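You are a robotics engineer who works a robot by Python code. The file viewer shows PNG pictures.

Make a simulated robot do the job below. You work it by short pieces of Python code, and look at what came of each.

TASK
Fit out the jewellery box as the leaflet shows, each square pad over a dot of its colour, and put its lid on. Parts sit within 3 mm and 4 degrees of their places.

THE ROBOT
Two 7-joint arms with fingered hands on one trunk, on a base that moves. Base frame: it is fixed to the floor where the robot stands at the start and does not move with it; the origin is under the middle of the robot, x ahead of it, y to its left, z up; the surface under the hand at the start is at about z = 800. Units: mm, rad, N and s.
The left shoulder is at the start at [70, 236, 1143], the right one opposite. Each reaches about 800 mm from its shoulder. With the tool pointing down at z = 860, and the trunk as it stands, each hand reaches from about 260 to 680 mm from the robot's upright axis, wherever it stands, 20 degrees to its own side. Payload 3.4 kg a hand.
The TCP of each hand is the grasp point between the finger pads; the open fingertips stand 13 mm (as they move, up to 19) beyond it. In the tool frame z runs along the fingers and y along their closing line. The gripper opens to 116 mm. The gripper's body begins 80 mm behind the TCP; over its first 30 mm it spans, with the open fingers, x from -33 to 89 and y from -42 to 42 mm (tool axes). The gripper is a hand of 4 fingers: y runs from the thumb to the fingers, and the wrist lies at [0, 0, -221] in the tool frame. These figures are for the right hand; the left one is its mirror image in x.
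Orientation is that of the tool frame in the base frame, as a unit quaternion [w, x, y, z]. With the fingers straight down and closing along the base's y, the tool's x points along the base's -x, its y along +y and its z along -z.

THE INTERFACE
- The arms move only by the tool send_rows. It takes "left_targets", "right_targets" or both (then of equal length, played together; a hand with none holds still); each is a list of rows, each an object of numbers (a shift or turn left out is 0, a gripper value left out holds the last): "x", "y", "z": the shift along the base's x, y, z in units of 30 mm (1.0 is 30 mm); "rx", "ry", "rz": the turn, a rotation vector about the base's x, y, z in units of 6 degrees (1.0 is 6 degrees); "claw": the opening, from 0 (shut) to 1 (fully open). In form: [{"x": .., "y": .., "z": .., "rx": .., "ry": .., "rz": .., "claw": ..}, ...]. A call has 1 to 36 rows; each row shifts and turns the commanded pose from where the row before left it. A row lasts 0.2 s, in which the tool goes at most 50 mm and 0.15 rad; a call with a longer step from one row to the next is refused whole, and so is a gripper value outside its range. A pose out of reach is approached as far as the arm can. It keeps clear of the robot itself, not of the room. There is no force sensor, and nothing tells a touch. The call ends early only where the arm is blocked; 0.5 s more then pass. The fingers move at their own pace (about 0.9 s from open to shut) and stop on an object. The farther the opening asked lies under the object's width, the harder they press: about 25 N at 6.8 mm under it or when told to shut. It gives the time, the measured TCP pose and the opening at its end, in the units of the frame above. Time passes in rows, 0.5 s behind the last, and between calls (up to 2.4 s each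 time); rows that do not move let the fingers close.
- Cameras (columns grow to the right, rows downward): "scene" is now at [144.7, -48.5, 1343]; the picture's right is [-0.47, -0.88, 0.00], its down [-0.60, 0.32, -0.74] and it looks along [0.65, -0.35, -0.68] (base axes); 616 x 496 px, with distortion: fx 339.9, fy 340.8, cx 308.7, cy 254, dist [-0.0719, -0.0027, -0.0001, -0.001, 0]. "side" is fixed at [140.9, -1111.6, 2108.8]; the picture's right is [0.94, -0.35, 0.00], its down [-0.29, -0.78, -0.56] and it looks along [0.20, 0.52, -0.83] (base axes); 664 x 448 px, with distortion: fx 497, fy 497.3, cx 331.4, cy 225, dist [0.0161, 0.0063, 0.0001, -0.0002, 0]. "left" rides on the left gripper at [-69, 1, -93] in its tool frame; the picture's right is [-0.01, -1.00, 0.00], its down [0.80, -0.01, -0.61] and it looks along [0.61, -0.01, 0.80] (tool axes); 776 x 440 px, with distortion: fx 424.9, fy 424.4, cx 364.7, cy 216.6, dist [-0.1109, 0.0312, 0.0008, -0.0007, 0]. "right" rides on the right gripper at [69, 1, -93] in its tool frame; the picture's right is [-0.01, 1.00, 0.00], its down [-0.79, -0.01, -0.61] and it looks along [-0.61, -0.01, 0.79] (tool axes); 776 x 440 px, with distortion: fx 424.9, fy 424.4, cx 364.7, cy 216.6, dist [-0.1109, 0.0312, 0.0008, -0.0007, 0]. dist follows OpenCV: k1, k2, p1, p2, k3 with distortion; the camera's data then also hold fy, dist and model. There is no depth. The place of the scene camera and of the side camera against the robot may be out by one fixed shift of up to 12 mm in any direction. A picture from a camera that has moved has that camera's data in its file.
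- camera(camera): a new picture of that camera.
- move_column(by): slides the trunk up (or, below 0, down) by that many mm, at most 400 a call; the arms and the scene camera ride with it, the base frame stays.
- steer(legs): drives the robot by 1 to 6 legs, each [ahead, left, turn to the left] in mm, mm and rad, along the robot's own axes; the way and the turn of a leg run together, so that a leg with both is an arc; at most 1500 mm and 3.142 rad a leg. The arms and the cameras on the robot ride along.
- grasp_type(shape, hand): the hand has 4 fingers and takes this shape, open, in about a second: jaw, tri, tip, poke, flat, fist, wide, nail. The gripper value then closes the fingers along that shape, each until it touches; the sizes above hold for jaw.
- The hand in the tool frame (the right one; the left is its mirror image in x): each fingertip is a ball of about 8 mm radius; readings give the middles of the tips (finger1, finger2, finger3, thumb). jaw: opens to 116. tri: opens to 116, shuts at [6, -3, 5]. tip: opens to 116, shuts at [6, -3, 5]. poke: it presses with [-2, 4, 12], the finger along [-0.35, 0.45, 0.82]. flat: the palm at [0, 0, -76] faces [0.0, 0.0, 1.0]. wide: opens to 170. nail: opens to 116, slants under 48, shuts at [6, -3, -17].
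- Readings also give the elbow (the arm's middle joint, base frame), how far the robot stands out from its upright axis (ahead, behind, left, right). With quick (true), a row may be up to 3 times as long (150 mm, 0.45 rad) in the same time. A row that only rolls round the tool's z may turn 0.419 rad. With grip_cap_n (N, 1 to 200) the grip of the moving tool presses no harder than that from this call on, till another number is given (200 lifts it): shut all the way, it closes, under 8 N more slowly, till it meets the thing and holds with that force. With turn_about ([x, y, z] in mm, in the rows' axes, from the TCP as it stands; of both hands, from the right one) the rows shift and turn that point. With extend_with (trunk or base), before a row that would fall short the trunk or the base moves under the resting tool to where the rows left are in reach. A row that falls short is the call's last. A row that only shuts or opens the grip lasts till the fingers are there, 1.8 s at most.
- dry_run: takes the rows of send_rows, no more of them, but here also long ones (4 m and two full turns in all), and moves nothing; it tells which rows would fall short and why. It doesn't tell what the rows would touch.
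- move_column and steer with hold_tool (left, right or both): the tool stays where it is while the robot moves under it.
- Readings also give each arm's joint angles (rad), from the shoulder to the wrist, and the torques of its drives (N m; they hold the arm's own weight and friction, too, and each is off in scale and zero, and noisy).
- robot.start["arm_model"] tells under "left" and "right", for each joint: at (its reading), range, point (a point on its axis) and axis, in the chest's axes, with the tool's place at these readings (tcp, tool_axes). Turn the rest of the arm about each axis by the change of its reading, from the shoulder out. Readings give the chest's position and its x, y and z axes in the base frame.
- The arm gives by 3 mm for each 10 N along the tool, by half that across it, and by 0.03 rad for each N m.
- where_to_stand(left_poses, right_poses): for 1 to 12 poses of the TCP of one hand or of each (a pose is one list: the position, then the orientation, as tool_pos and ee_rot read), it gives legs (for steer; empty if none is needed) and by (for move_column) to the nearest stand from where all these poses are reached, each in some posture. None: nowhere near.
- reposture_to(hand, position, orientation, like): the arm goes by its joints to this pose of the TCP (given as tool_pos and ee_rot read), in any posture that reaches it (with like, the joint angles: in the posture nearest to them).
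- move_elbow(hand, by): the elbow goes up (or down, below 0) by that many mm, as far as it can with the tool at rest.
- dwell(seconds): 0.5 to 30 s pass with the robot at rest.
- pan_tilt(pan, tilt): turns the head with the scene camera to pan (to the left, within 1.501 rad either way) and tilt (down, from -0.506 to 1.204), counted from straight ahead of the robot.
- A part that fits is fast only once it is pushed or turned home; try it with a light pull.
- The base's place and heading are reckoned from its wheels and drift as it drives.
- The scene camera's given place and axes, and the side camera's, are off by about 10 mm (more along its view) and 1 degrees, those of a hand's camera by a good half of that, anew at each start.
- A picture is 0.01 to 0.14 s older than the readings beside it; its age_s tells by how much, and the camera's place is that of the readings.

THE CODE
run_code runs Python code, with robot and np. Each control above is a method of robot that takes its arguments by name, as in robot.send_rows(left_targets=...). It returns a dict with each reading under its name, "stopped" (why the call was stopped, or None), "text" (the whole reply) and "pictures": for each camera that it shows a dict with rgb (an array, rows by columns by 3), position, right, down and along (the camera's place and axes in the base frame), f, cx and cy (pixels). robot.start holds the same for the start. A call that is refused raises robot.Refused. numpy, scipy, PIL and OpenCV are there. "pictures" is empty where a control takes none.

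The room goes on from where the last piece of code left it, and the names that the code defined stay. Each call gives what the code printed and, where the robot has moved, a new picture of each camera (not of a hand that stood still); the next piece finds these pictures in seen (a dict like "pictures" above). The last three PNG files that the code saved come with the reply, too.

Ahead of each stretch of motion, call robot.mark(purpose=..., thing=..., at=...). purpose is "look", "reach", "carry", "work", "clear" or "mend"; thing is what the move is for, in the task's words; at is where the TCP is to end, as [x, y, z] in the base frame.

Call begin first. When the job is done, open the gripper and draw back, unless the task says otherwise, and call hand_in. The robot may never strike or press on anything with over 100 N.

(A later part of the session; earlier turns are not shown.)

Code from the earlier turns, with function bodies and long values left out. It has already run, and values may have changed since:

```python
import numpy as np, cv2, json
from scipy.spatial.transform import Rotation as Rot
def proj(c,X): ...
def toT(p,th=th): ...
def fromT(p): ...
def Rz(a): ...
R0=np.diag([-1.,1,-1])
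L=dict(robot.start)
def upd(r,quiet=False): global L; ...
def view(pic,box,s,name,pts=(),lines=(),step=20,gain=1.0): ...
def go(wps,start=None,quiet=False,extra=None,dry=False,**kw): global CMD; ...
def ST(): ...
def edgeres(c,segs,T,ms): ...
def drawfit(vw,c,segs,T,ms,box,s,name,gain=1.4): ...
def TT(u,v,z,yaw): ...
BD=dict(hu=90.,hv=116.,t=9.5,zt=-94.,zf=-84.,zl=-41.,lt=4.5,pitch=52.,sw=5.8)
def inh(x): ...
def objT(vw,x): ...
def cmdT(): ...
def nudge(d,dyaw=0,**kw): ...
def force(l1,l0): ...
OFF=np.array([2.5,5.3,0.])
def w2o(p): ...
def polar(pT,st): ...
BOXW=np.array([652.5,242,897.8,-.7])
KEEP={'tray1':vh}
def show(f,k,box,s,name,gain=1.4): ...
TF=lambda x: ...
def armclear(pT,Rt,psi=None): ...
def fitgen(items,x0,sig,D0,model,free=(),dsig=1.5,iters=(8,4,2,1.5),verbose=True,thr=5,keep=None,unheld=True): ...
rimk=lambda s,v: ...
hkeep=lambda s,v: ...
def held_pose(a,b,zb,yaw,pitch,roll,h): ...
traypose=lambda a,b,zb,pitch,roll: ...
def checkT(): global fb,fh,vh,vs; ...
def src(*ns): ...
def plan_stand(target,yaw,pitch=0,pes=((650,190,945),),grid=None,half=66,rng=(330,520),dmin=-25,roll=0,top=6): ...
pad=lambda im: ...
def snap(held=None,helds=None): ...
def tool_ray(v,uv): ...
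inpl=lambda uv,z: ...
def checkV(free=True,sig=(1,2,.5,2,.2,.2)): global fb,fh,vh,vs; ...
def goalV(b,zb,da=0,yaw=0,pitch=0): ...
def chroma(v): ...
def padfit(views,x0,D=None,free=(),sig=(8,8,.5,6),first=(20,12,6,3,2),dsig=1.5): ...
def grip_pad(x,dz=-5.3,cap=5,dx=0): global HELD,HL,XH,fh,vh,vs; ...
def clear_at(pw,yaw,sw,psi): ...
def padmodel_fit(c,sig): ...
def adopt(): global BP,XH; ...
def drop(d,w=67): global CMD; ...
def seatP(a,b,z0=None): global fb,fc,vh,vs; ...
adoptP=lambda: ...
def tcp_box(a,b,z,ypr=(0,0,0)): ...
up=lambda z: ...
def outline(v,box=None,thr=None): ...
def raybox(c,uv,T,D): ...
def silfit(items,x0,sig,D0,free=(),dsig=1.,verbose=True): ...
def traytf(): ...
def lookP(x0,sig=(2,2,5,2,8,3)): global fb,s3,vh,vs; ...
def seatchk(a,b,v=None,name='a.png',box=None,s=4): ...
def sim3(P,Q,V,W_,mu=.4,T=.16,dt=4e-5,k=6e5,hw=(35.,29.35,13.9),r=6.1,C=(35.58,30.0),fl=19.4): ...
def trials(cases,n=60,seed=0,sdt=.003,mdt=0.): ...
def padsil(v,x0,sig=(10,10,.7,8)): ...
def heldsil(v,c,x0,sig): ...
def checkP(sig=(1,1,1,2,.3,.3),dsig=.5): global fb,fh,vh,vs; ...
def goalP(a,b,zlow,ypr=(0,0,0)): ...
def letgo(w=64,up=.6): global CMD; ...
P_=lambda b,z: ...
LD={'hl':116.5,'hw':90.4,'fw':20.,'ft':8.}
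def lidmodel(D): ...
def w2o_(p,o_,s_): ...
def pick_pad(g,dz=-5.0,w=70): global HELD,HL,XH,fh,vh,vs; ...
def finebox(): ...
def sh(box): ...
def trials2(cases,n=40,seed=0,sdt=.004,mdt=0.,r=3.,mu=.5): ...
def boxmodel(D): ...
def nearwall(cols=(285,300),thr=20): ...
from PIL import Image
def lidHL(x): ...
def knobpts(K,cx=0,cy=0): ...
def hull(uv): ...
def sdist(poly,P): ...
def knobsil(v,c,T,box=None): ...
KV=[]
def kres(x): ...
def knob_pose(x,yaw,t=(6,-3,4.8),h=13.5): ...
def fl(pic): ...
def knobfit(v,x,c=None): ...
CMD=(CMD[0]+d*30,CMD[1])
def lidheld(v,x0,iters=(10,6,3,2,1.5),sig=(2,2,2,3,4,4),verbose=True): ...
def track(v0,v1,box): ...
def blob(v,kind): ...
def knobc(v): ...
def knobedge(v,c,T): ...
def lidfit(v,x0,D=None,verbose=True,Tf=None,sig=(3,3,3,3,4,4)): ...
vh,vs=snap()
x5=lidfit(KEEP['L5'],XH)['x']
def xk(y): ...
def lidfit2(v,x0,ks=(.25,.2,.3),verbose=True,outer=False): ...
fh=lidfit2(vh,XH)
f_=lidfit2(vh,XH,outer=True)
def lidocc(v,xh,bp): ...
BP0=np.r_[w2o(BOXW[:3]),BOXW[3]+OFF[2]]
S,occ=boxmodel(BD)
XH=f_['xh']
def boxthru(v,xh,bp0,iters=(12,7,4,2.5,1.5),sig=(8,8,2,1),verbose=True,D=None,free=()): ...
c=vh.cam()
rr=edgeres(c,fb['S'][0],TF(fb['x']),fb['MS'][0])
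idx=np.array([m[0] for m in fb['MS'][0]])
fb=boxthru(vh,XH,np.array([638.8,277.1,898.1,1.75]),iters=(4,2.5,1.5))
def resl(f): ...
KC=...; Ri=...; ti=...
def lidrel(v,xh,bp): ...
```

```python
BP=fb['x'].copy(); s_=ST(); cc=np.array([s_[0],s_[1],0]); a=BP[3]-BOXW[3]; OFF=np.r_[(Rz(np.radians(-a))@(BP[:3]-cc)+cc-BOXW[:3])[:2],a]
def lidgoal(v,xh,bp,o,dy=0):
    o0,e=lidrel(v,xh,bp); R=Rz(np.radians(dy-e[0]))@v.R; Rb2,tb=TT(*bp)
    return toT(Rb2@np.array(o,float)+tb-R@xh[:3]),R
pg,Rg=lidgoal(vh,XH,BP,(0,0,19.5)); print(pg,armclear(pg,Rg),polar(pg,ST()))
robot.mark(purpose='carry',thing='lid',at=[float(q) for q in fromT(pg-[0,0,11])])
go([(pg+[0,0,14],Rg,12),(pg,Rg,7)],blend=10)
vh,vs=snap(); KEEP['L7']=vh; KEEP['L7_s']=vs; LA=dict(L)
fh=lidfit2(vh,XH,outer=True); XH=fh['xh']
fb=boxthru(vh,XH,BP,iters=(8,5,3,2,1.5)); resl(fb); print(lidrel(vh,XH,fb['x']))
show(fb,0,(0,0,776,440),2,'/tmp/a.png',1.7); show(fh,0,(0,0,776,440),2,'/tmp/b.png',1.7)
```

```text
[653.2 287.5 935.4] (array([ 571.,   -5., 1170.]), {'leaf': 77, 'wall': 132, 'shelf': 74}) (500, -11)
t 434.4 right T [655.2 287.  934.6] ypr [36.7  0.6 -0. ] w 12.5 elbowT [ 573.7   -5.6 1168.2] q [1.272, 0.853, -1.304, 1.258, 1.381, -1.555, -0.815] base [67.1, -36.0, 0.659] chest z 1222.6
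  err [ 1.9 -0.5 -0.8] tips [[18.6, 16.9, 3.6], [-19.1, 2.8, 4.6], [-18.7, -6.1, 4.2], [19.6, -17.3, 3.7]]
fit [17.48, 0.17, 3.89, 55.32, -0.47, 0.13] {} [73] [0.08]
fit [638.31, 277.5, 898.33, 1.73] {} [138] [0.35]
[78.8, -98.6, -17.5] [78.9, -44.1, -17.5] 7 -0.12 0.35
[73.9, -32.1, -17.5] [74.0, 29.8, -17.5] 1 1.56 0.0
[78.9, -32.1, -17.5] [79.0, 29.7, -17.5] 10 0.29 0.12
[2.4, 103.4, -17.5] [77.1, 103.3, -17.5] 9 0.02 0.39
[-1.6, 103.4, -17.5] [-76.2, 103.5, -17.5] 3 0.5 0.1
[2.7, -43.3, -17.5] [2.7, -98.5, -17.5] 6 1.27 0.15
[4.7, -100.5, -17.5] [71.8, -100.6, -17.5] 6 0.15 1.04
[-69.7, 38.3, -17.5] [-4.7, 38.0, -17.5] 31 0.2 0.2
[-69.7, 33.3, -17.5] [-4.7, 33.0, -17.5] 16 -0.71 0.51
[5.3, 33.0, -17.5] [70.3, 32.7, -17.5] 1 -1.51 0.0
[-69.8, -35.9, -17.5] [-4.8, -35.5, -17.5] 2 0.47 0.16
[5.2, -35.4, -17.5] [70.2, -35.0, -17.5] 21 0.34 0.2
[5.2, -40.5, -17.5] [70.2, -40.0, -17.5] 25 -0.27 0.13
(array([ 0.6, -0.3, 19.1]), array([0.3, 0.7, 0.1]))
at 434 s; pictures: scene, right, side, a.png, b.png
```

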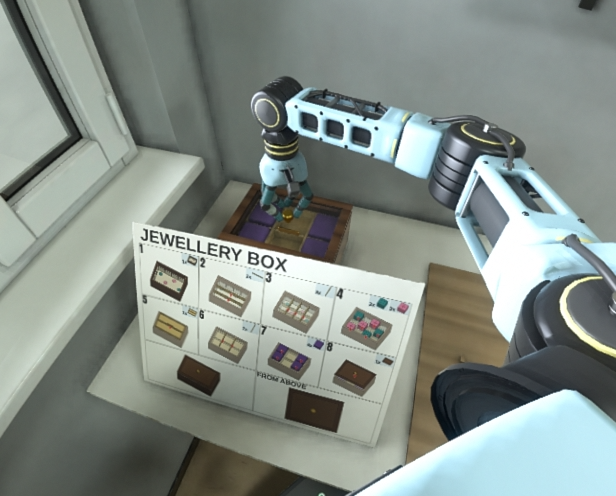

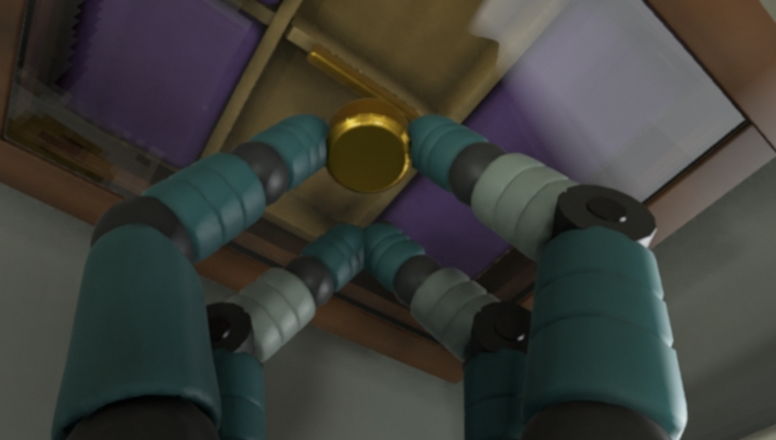

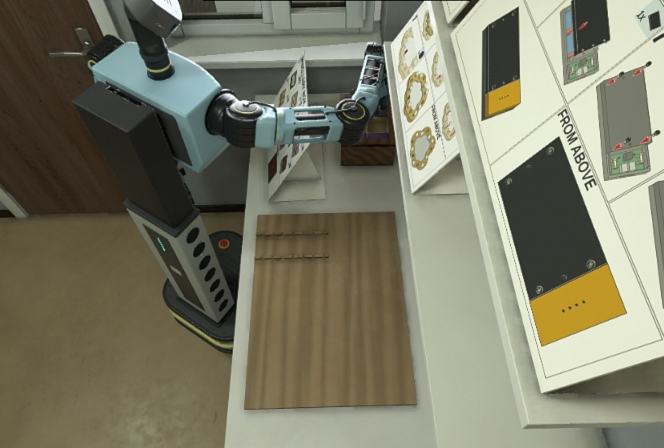

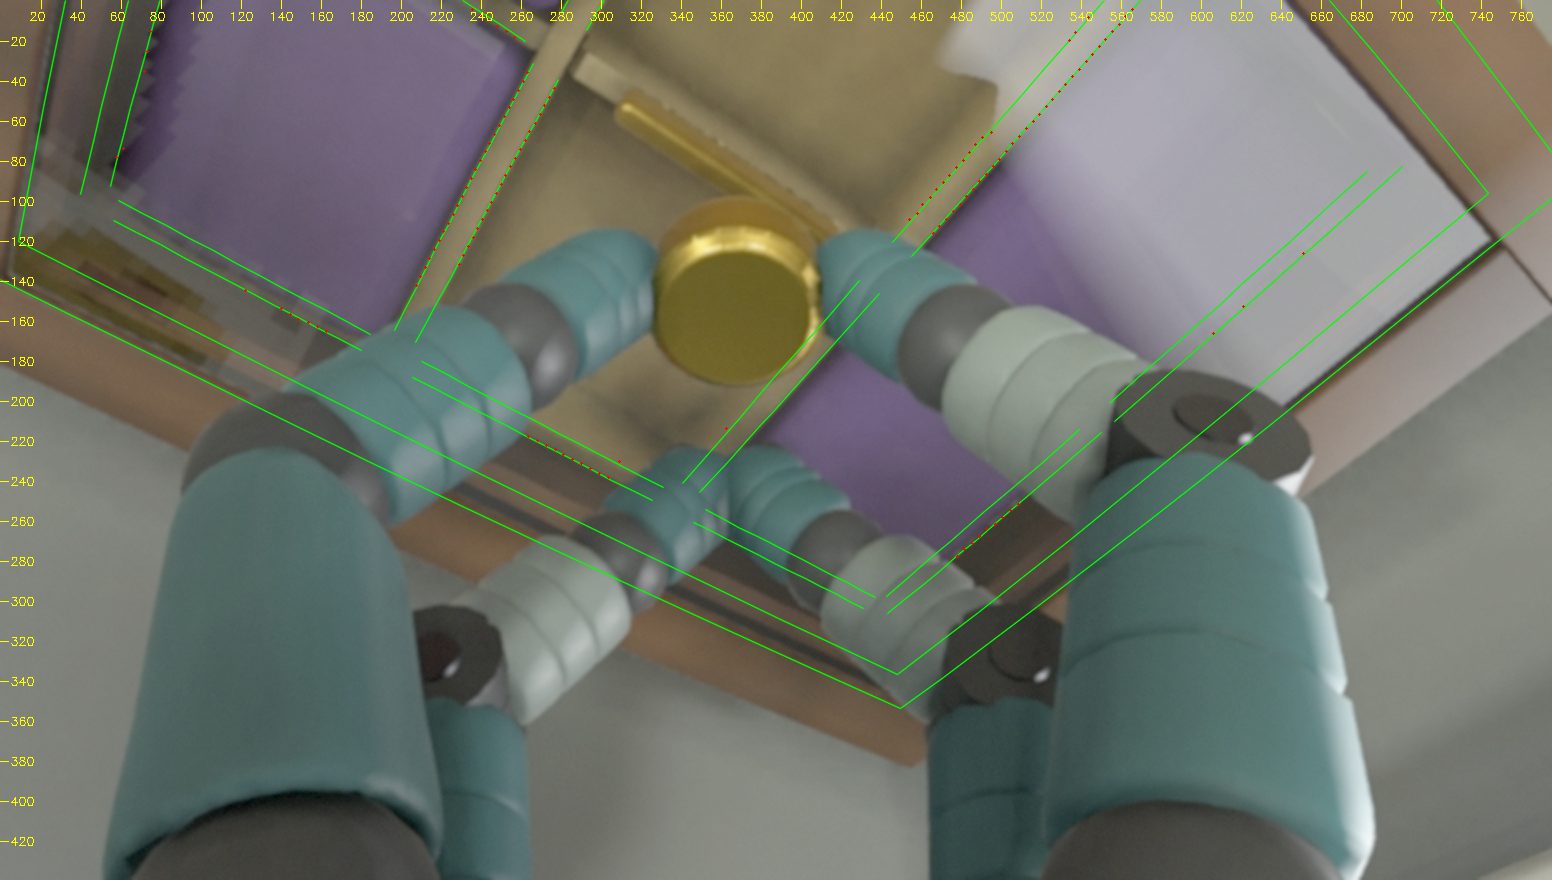

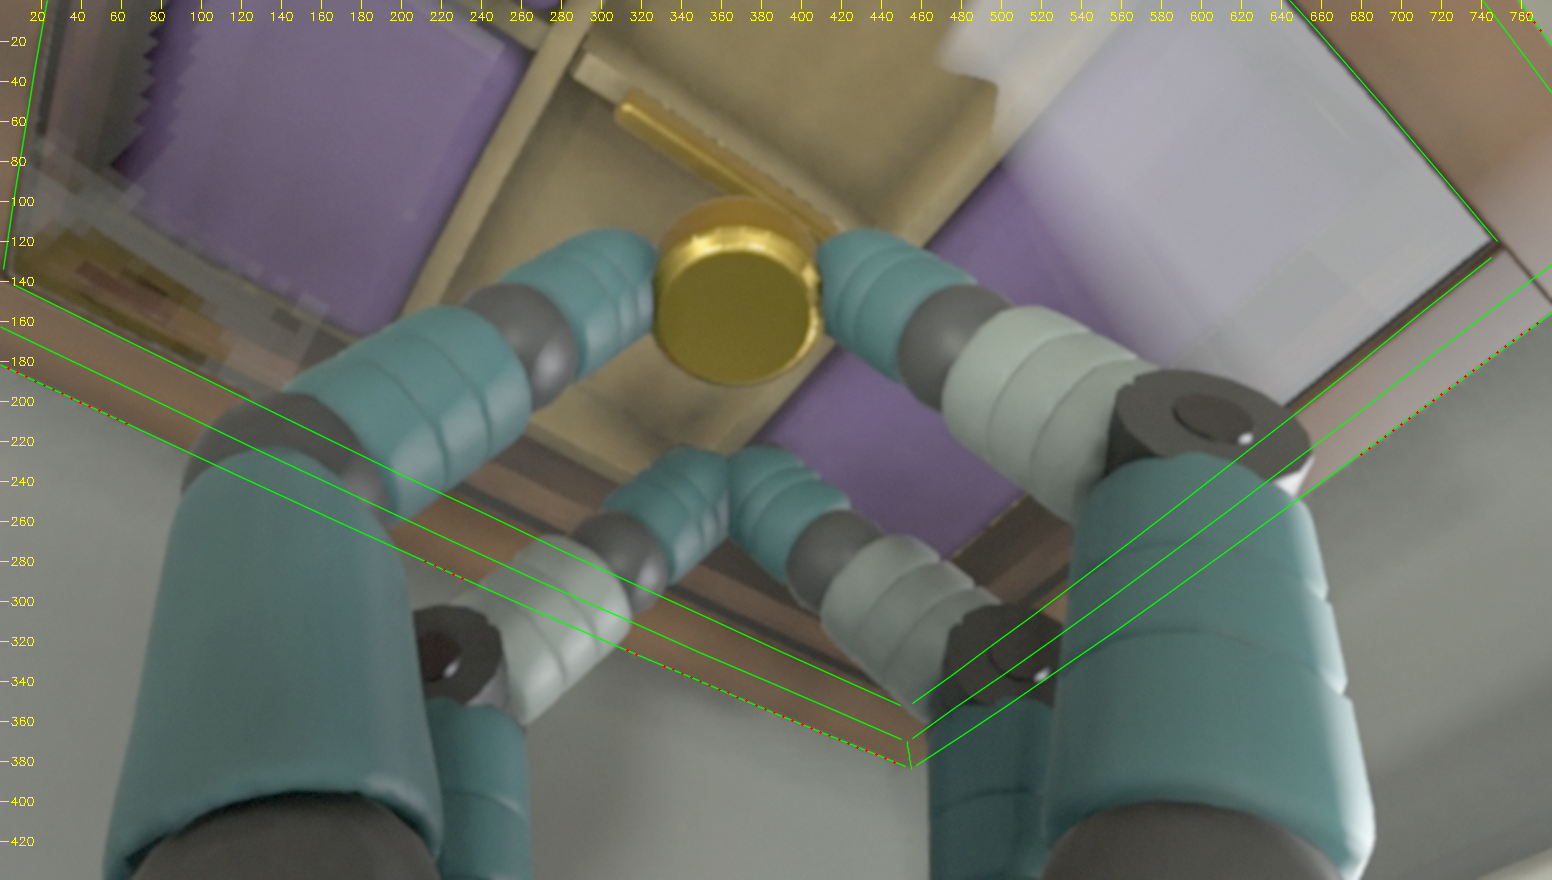

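```python
BP=fb['x'].copy()
pg,Rg=lidgoal(vh,XH,BP,(0,0,8.3)); print(pg)
p=cmdT(); go([(np.r_[pg[:2],p[2]-4],Rg,3.5),(pg,Rg,3)],blend=2)
print(force(L,LA))
vh,vs=snap(); KEEP['L8']=vh; KEEP['L8_s']=vs
fh=lidfit2(vh,XH,outer=True,ks=(.5,.4,1.)); XH=fh['xh']
fb=boxthru(vh,XH,BP,iters=(8,5,3,2,1.5)); print(lidrel(vh,XH,fb['x']))
show(fb,0,(0,0,776,440),2,'/tmp/a.png',1.7)
view(vs.pic,(200,150,380,290),8,'/tmp/b.png',gain=1.6);
```

```text
[652.7 287.7 924.6]
t 435.6 right T [653.1 288.1 925.4] ypr [36.7  0.6  0.1] w 12.6 elbowT [ 574.2   -5.3 1167.8] q [1.253, 0.848, -1.306, 1.25, 1.374, -1.532, -0.819] base [67.1, -36.0, 0.659] chest z 1222.6
  err [0.4 0.4 0.8] tips [[18.6, 16.9, 3.6], [-19.1, 2.8, 4.6], [-18.7, -6.1, 4.2], [19.6, -17.3, 3.7]]
(array([-1.4, -1.6,  0.5]), [0.35, -0.27, 0.0])
fit [16.77, 0.35, 4.24, 55.62, -0.76, -0.41] {} [67] [0.12]
fit [638.48, 277.74, 897.82, 1.56] {} [148] [0.35]
(array([0.5, 0.3, 8.4]), array([0.8, 0.1, 0.5]))
at 436 s; pictures: scene, right, side, a.png, b.png
```

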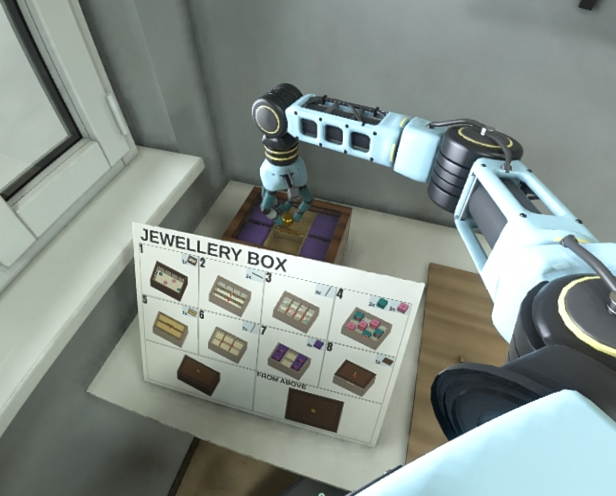

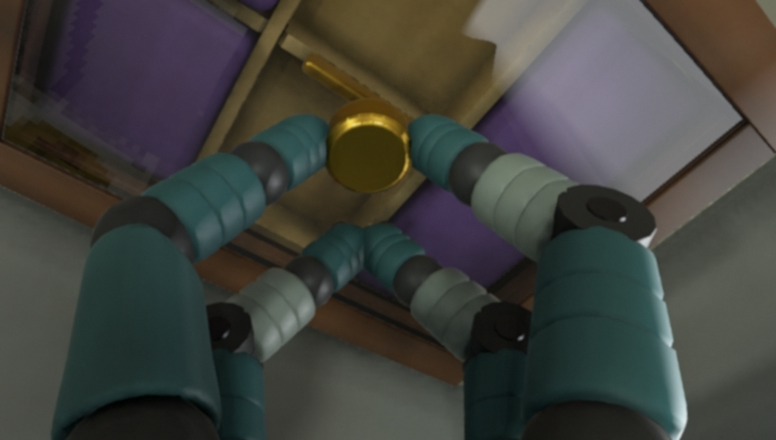

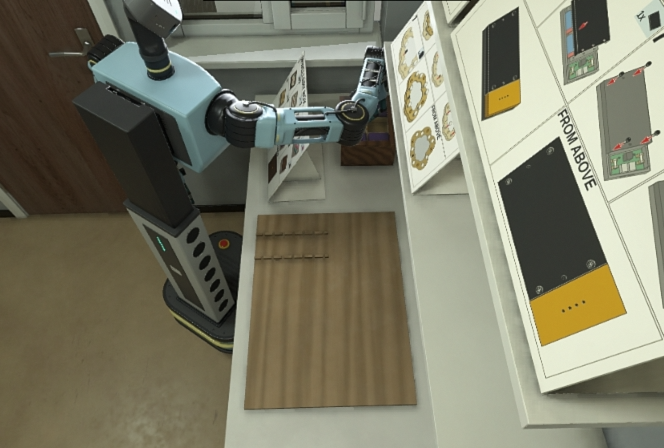

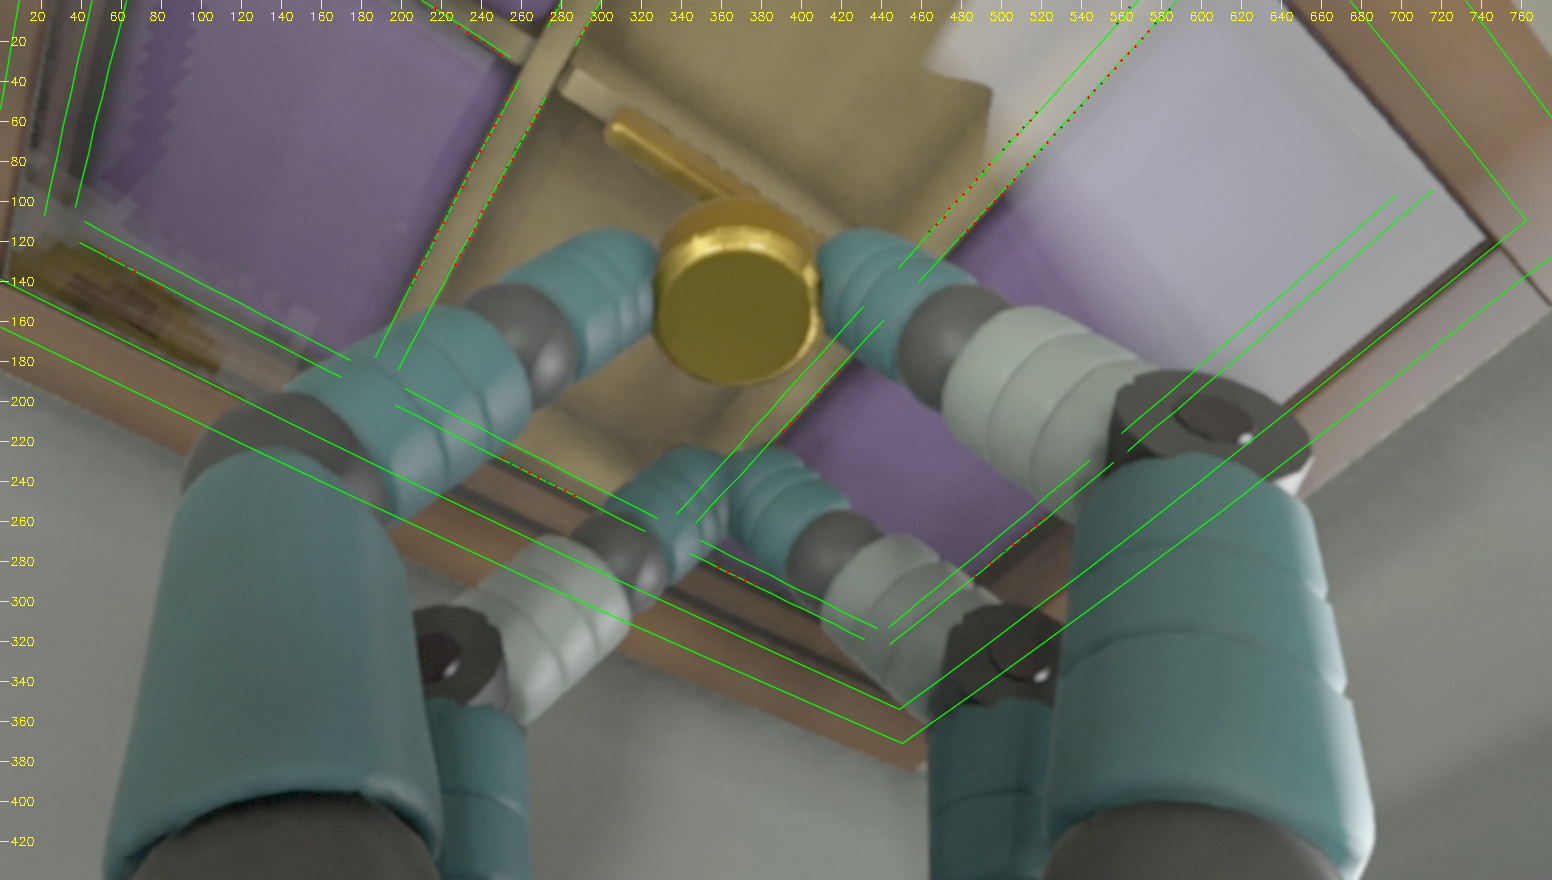

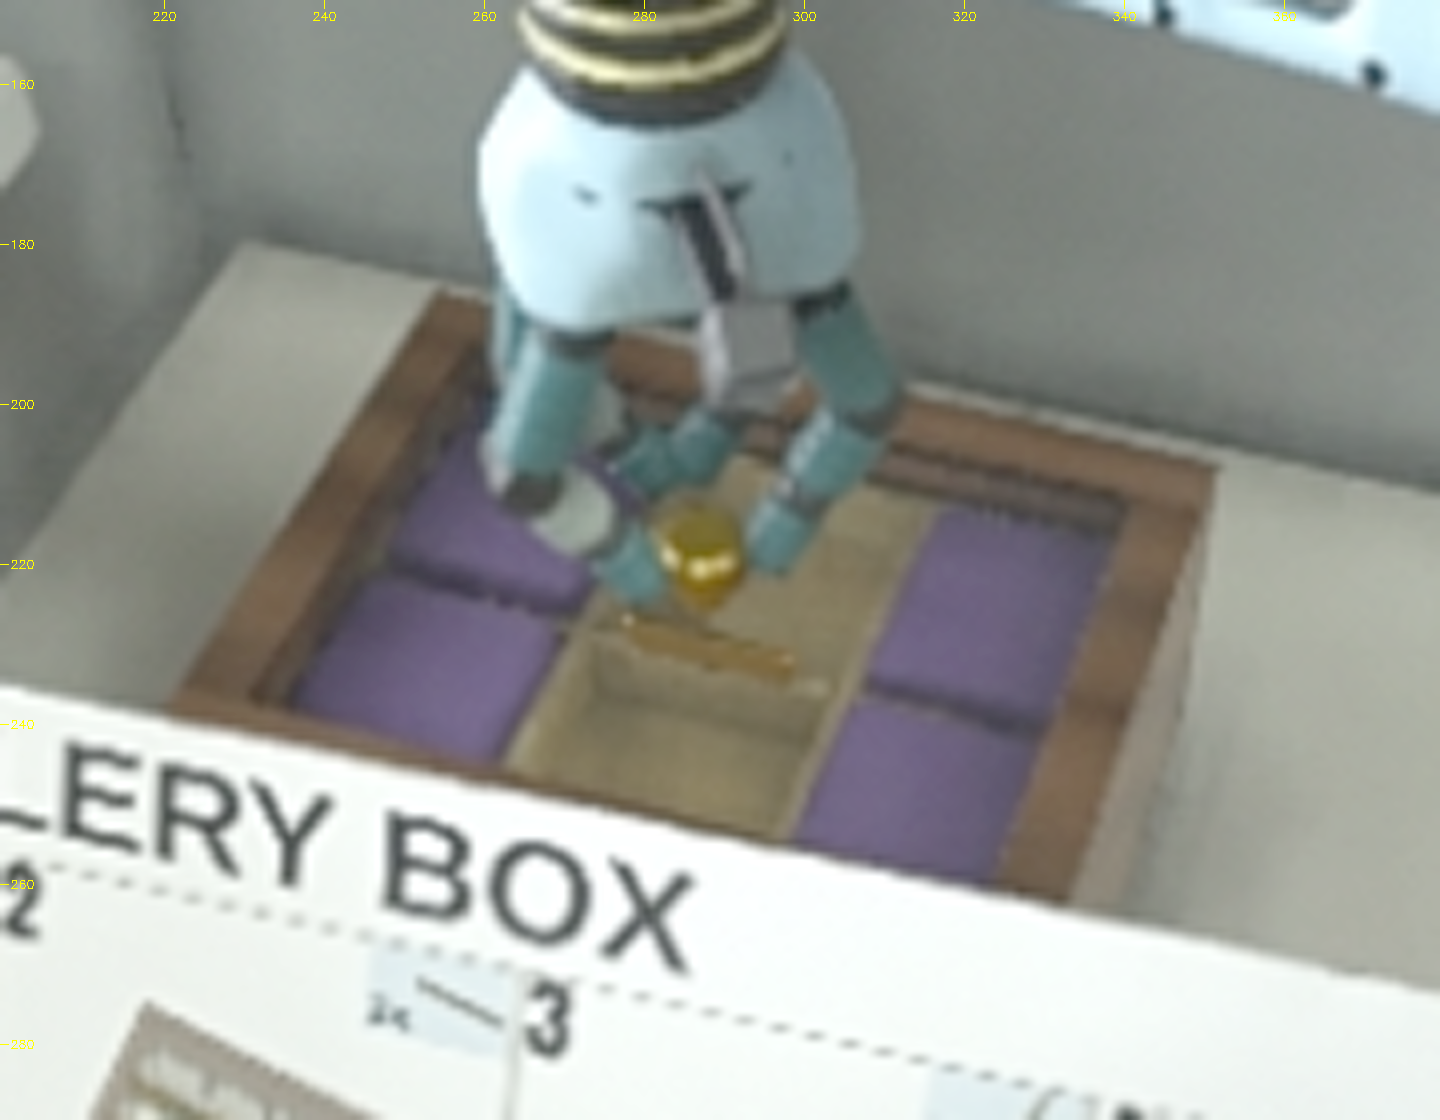

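```python
robot.mark(purpose='work',thing='lid',at=[float(q) for q in fromT(cmdT()-[0,0,4])])
BP=fb['x'].copy()
nudge([0,0,-4],v=2.5)
print(force(L,LA))
vh,vs=snap(); KEEP['L9']=vh; KEEP['L9_s']=vs
fh=lidfit2(vh,XH,outer=True,ks=(.5,.4,1.5)); 
fb=boxthru(vh,fh['xh'],BP+[0,0,-2.5,0],iters=(8,5,3,2,1.5),sig=(8,8,4,1)); print(lidrel(vh,fh['xh'],fb['x']))
show(fb,0,(0,0,776,440),2,'/tmp/a.png',1.7)
sd=robot.camera(camera='side')['pictures']['side']
view(sd,(325,100,410,180),12,'/tmp/b.png',gain=1.8);
```

```text
t 436.5 right T [654.2 286.3 925.3] ypr [36.7  0.6  0.1] w 12.6 elbowT [ 574.2   -5.3 1167.8] q [1.251, 0.845, -1.306, 1.243, 1.374, -1.531, -0.822] base [67.1, -36.0, 0.659] chest z 1223.2
  err [ 1.5 -1.4  4.7] tips [[18.6, 16.9, 3.6], [-19.1, 2.8, 4.6], [-18.7, -6.1, 4.2], [19.6, -17.3, 3.7]]
(array([-1.4, -0.9,  5.3]), [0.35, -0.25, -0.08])
reading used
fit [16.66, 0.34, 3.81, 55.74, -0.8, -0.55] {} [62] [0.11]
fit [635.86, 276.14, 899.87, 1.82] {} [144] [0.29]
(array([4.8, 0.4, 7.5]), array([ 0.6, -0. ,  0.5]))
at 437 s; pictures: scene, side, a.png, b.png
```

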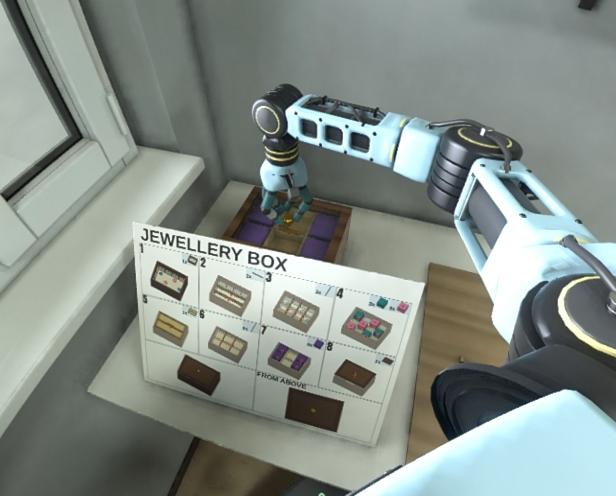

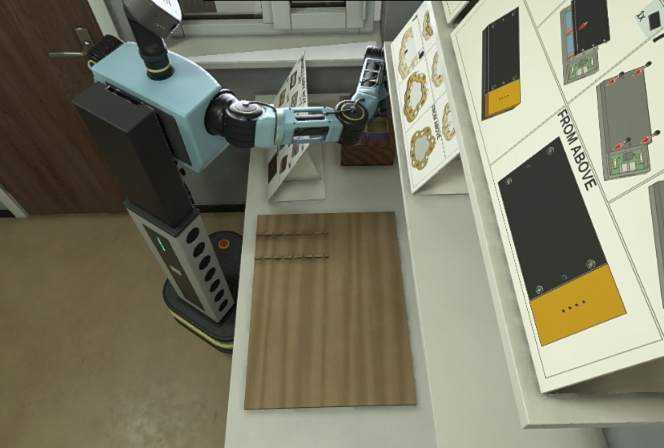

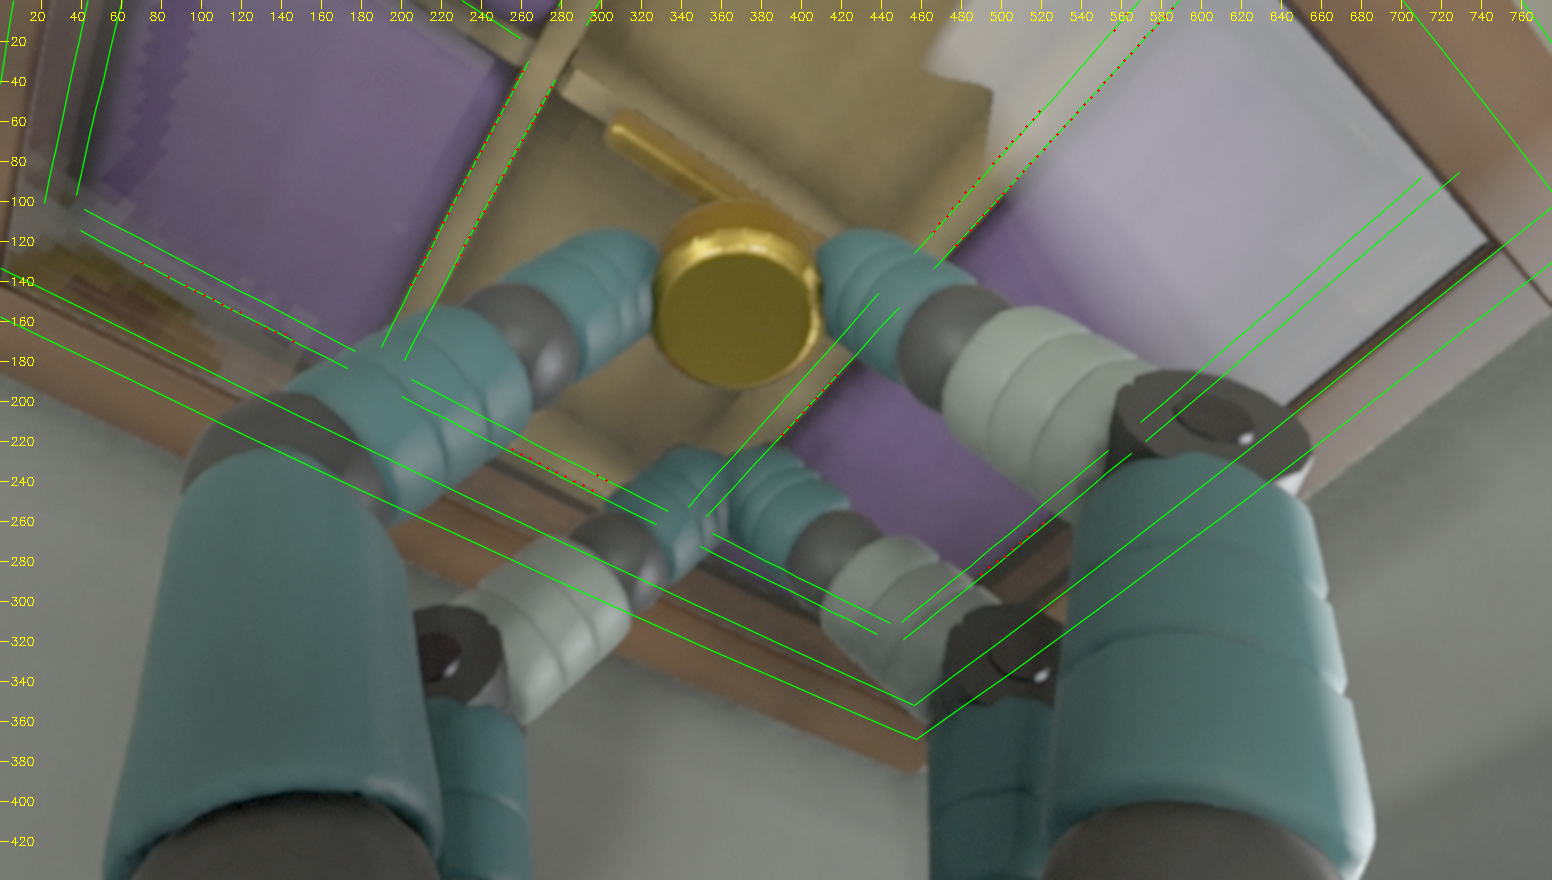

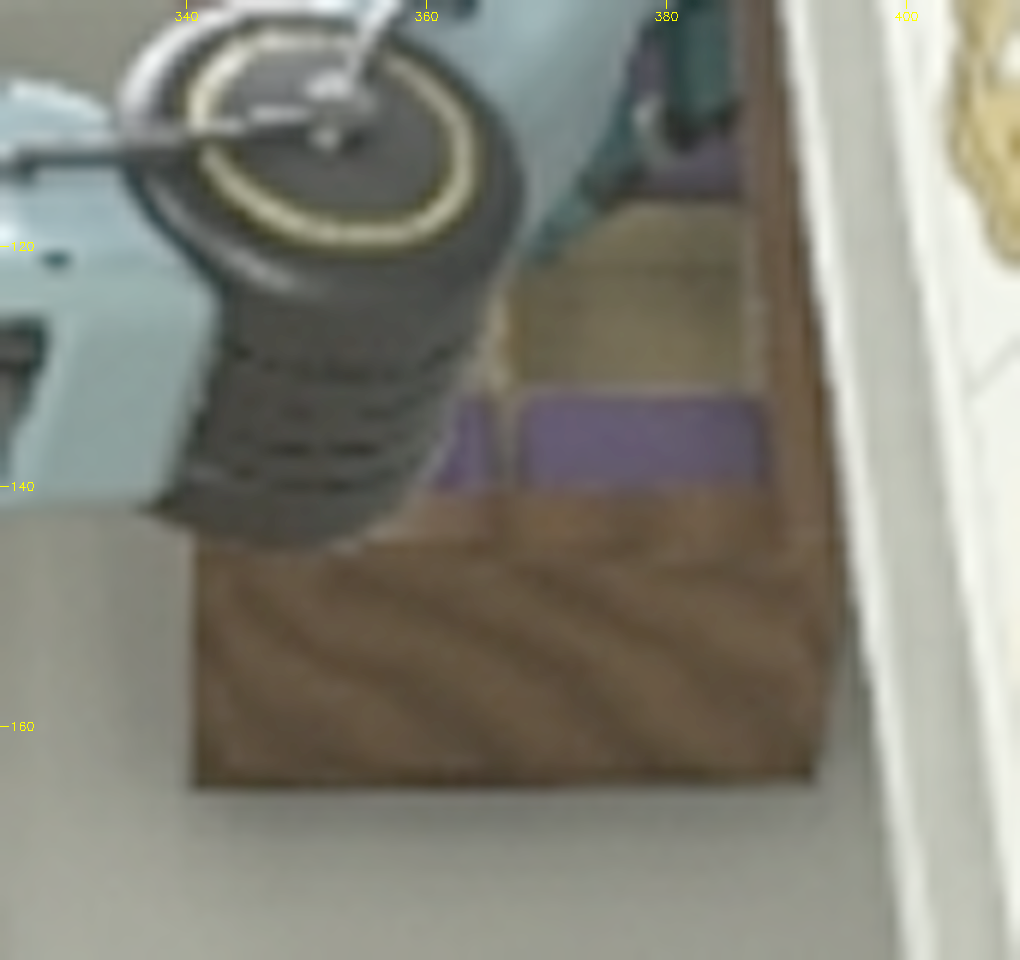

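```python
fb=boxthru(vh,fh['xh'],np.r_[BP[:2]+[1.5,-1.4],BP[2]+.7,BP[3]],iters=(4,3,2,1.5),sig=(8,8,4,1)); print(lidrel(vh,fh['xh'],fb['x']))
ims=[]
for k,v,c,T,P,bx in KV:
    if k=='T1b':
        S=[((-116.5,s*90.4,z),(116.5,s*90.4,z),None) for s in(1,) for z in(0,-8.5,-12)]+[((-116.5,90.4,0),(-116.5,90.4,-12),None)]
        ims.append(view(v.pic,(60,265,160,335),12,None,gain=1.8)); ims.append(view(v.pic,(320,265,420,335),12,None,gain=1.8))
        for z in (0,-2,-4,-6,-8,-10,-12): print(z,proj(c,T[0]@[0,90.4,z]+T[1]).round(1),proj(c,T[0]@[-116.5,90.4,z]+T[1]).round(1))
Image.fromarray(np.vstack(ims)).save('/tmp/a.png')
acc=np.mean([robot.camera(camera='scene')['pictures']['scene']['rgb'].astype(float) for i in range(6)],0).astype(np.uint8)
view(acc,(310,195,370,275),14,'/tmp/b.png',gain=1.7)
v=KEEP['t3pre']; view(v.pic,(440,0,776,120),4,'/tmp/c.png',gain=1.8);
```

```text
fit [640.07, 276.35, 899.44, 1.71] {} [151] [0.36]
(array([0.6, 0.4, 7.9]), array([ 0.7, -0. ,  0.5]))
0 [312.  298.5] [ 60.2 294.3]
-2 [312.5 295.1] [ 62.6 291.1]
-4 [313.  291.7] [ 64.9 287.9]
-6 [313.4 288.3] [ 67.3 284.8]
-8 [313.9 285.1] [ 69.5 281.8]
-10 [314.4 281.8] [ 71.8 278.8]
-12 [314.8 278.7] [ 74.  275.8]
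at 437 s; pictures: a.png, b.png, c.png
```

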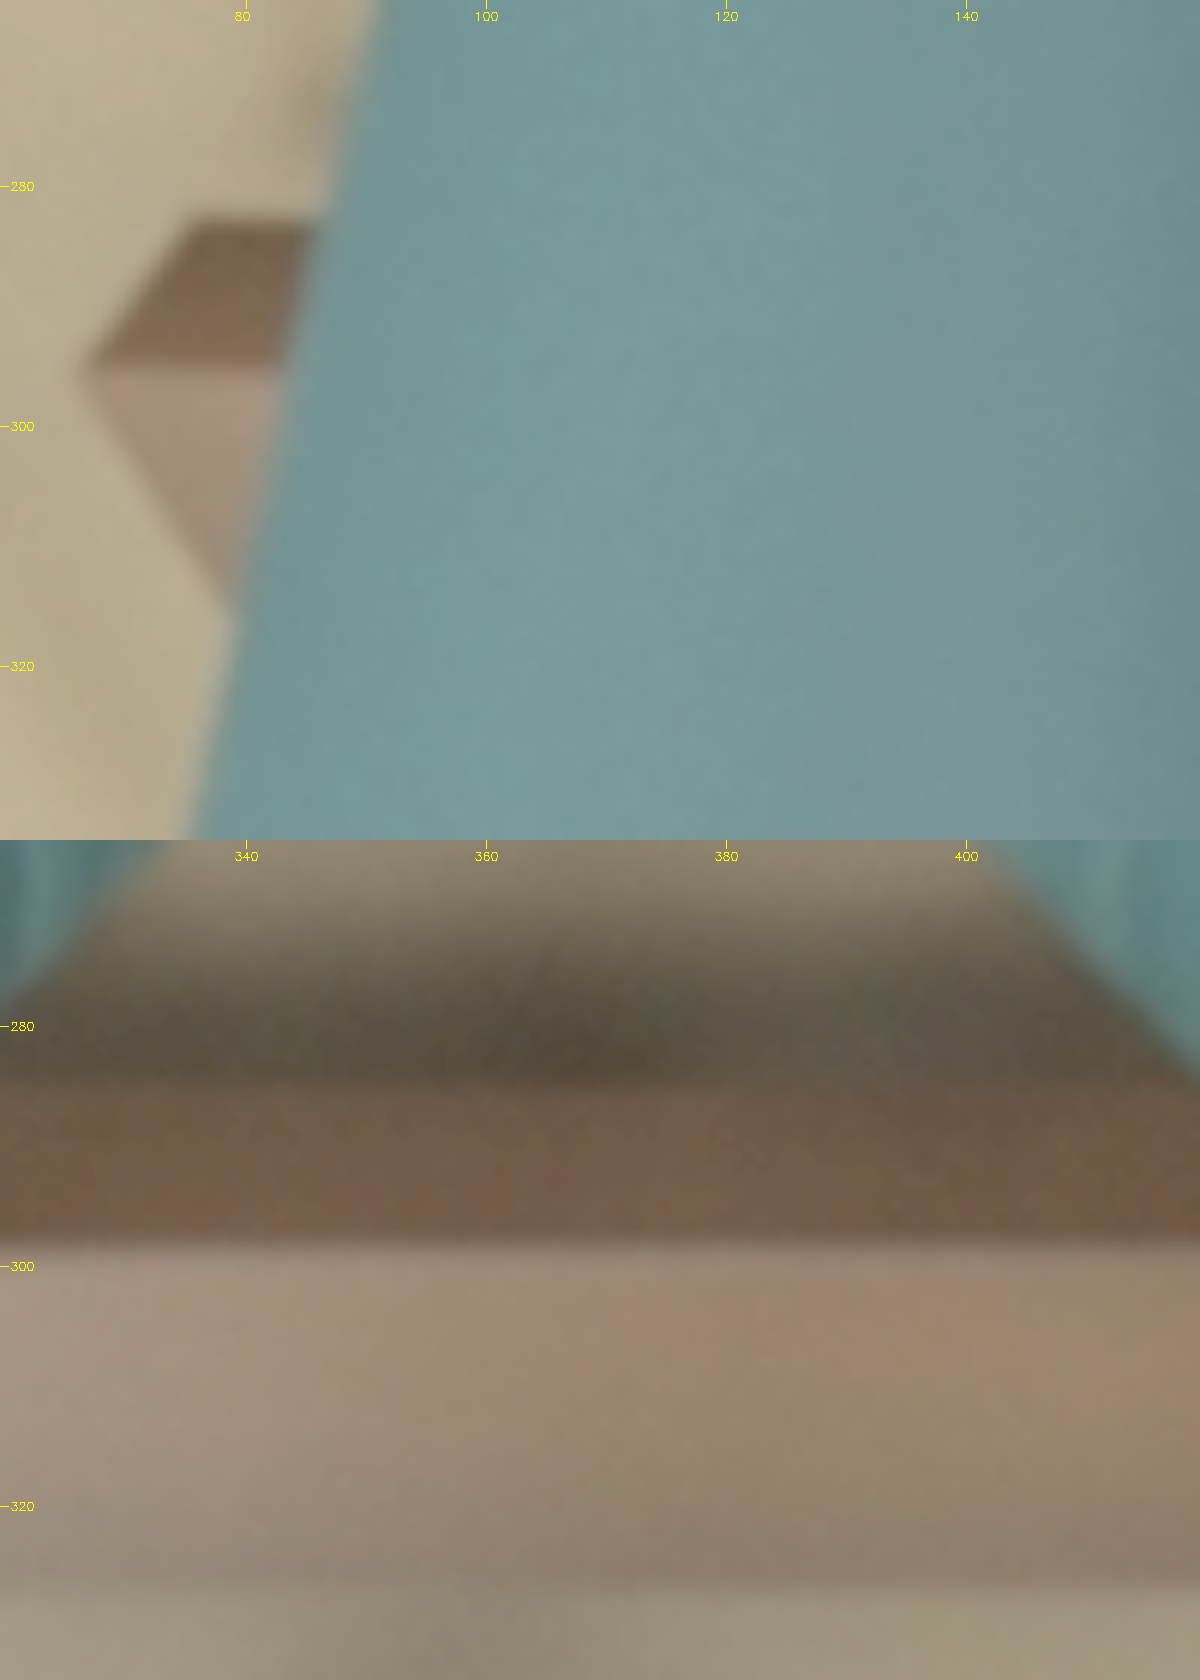

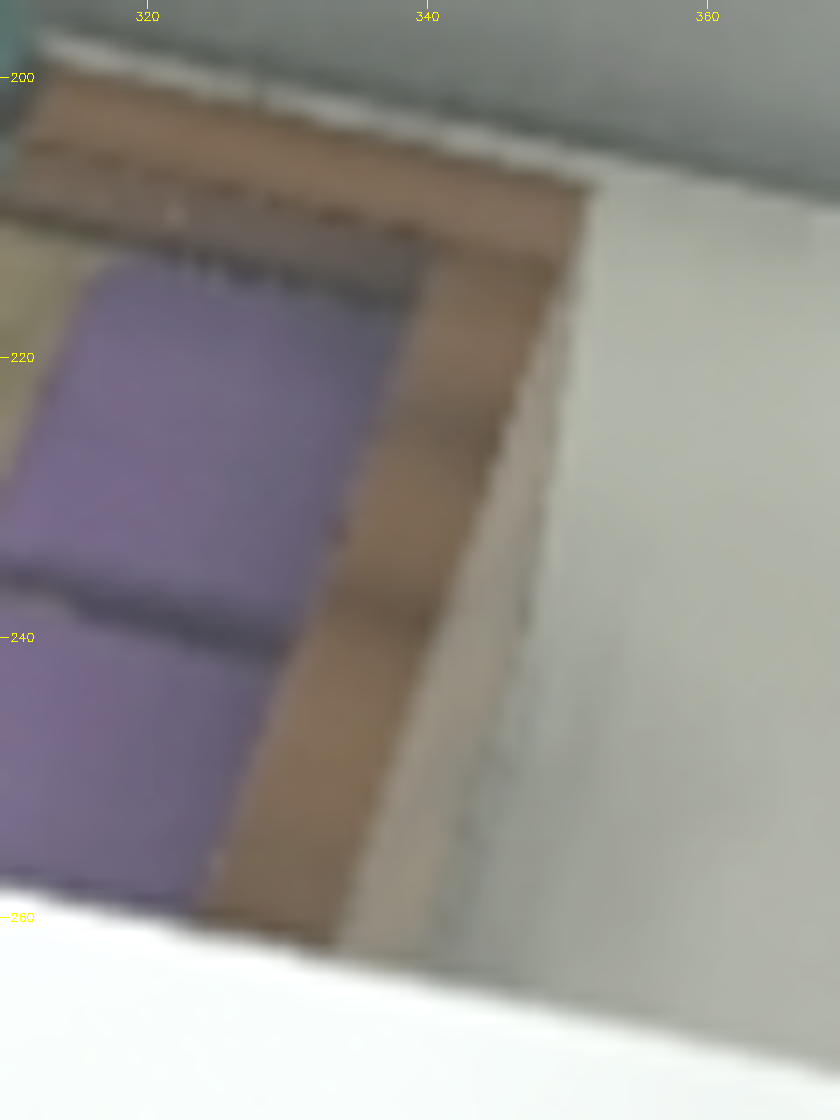

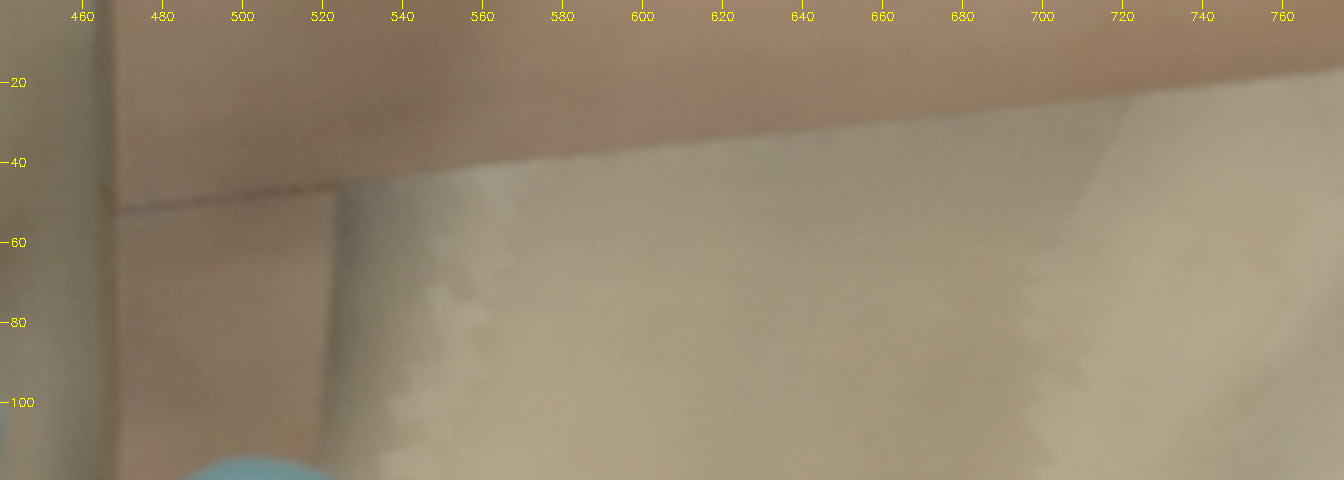

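```python
p=cmdT(); pu=np.array([p[0]-4,p[1]-6,975.]); print(armclear(pu,CMD[1]))
robot.mark(purpose='clear',thing='lid',at=[float(q) for q in fromT(pu)])
r=upd(robot.send_rows(right_targets=[{'z':2/30},{'z':2/30,'claw':44/116},{'claw':44/116},{'x':0.}]),True); CMD=(fromT(p+[0,0,4]),CMD[1]); print(L['right_grip_width'],L['right_fingertips'])
tips=np.array(L['right_fingertips']); assert tips[0,1]>22 and tips[3,1]<-22
go([(p+[0,0,26],None,14),(pu,None,24)],blend=12,claw=70/116,claw_at=(.2,1))
vh,vs=snap(); KEEP['L10']=vh; KEEP['L10_s']=vs
```

```text
(array([ 576.,  -12., 1187.]), {'leaf': 90, 'wall': 136, 'shelf': 56})
45.4 [[19.2, 31.6, 5.3], [-19.5, 28.4, 4.9], [-18.9, -28.9, 3.7], [19.1, -30.5, 4.1]]
t 439.2 right T [649.4 281.1 975.3] ypr [36.7  0.7  0.1] w 69.4 elbowT [ 577.3  -12.3 1184.6] q [1.316, 0.888, -1.26, 1.33, 1.398, -1.644, -0.785] base [67.1, -36.0, 0.659] chest z 1223.0
  err [ 0.7 -0.7  0.3] tips [[19.0, 42.6, 5.1], [-19.3, 42.5, 4.1], [-18.8, -42.9, 3.6], [19.4, -43.7, 5.1]]
at 439 s; pictures: scene, right, side
```

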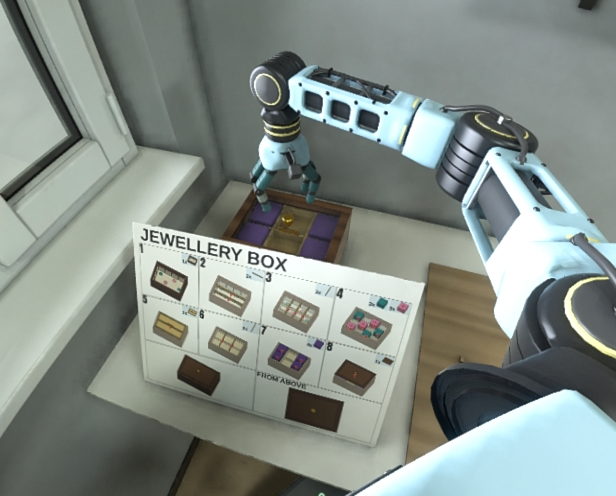

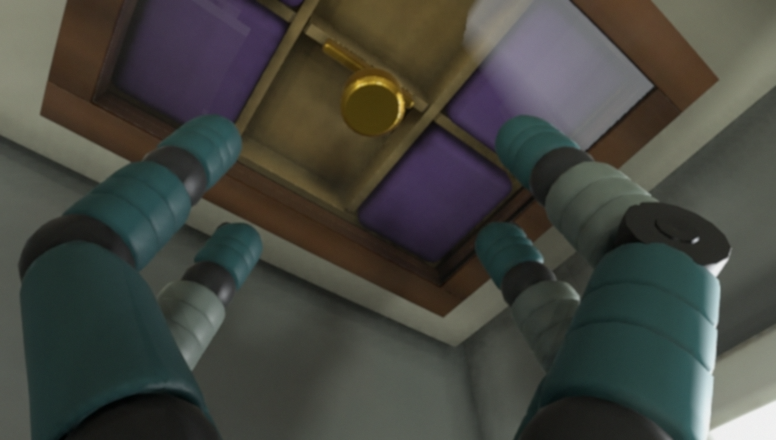

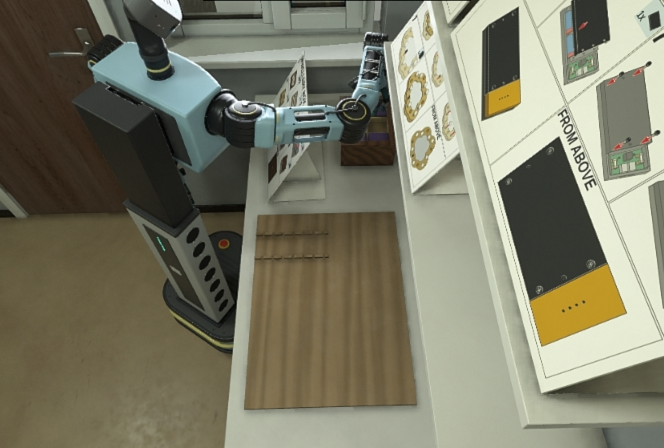

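```python
def T6(x):
    R,t=TT(*x[:4]); return R@Rot.from_euler('YX',x[4:6],degrees=True).as_matrix(),t
outer=lambda s,v:s[0][2]==0 and s[1][2]==0 and (abs(s[0][0])>110 or abs(s[0][1])>85)
fL=fitgen([(vh,vh.cam(),T6)],[638.8,277.5,906.5,91.8,0,0],[5,5,4,2,2,2],LD,lidmodel,iters=(8,5,3,2,1.5),keep=outer)
for k,x0 in(('L0',[503.2,-527.5,824,6.3,0,0]),('L1',[504.4,-527.5,824.8,6.3,0,0])):
    v=KEEP[k]; fitgen([(v,v.cam(),T6)],x0,[5,5,4,2,2,2],LD,lidmodel,iters=(8,5,3,2,1.5),keep=outer)
Ro,to=T6(fL['x']); xh=np.r_[vh.R.T@(to-vh.p),Rot.from_matrix(R0.T@vh.R.T@Ro).as_euler('ZYX',degrees=True)]
fb=boxthru(vh,xh,np.array([638.8,277.1,898,1.76]),iters=(4,3,2,1.5)); print('lid on box',lidrel(vh,xh,fb['x']),' against the earlier box fit',lidrel(vh,xh,[638.82,277.09,898.03,1.76]))
show(fL,0,(0,0,776,440),2,'/tmp/a.png',1.7); show(fb,0,(0,0,776,440),2,'/tmp/b.png',1.7)
```

```text
fit [639.52, 276.68, 906.3, 92.12, -0.18, 0.14] {} [141] [0.06]
fit [503.54, -527.86, 824.1, 6.28, 0.19, 0.04] {} [83] [0.15]
fit [504.41, -527.83, 824.51, 6.16, -0.27, -0.16] {} [125] [0.17]
fit [637.95, 277.01, 899.01, 1.8] {} [160] [0.25]
lid on box (array([ 1.6, -0.4,  7.3]), array([0.3, 0.1, 0.2]))  against the earlier box fit (array([ 0.7, -0.4,  8.3]), array([0.4, 0.1, 0.2]))
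at 439 s; pictures: a.png, b.png
```

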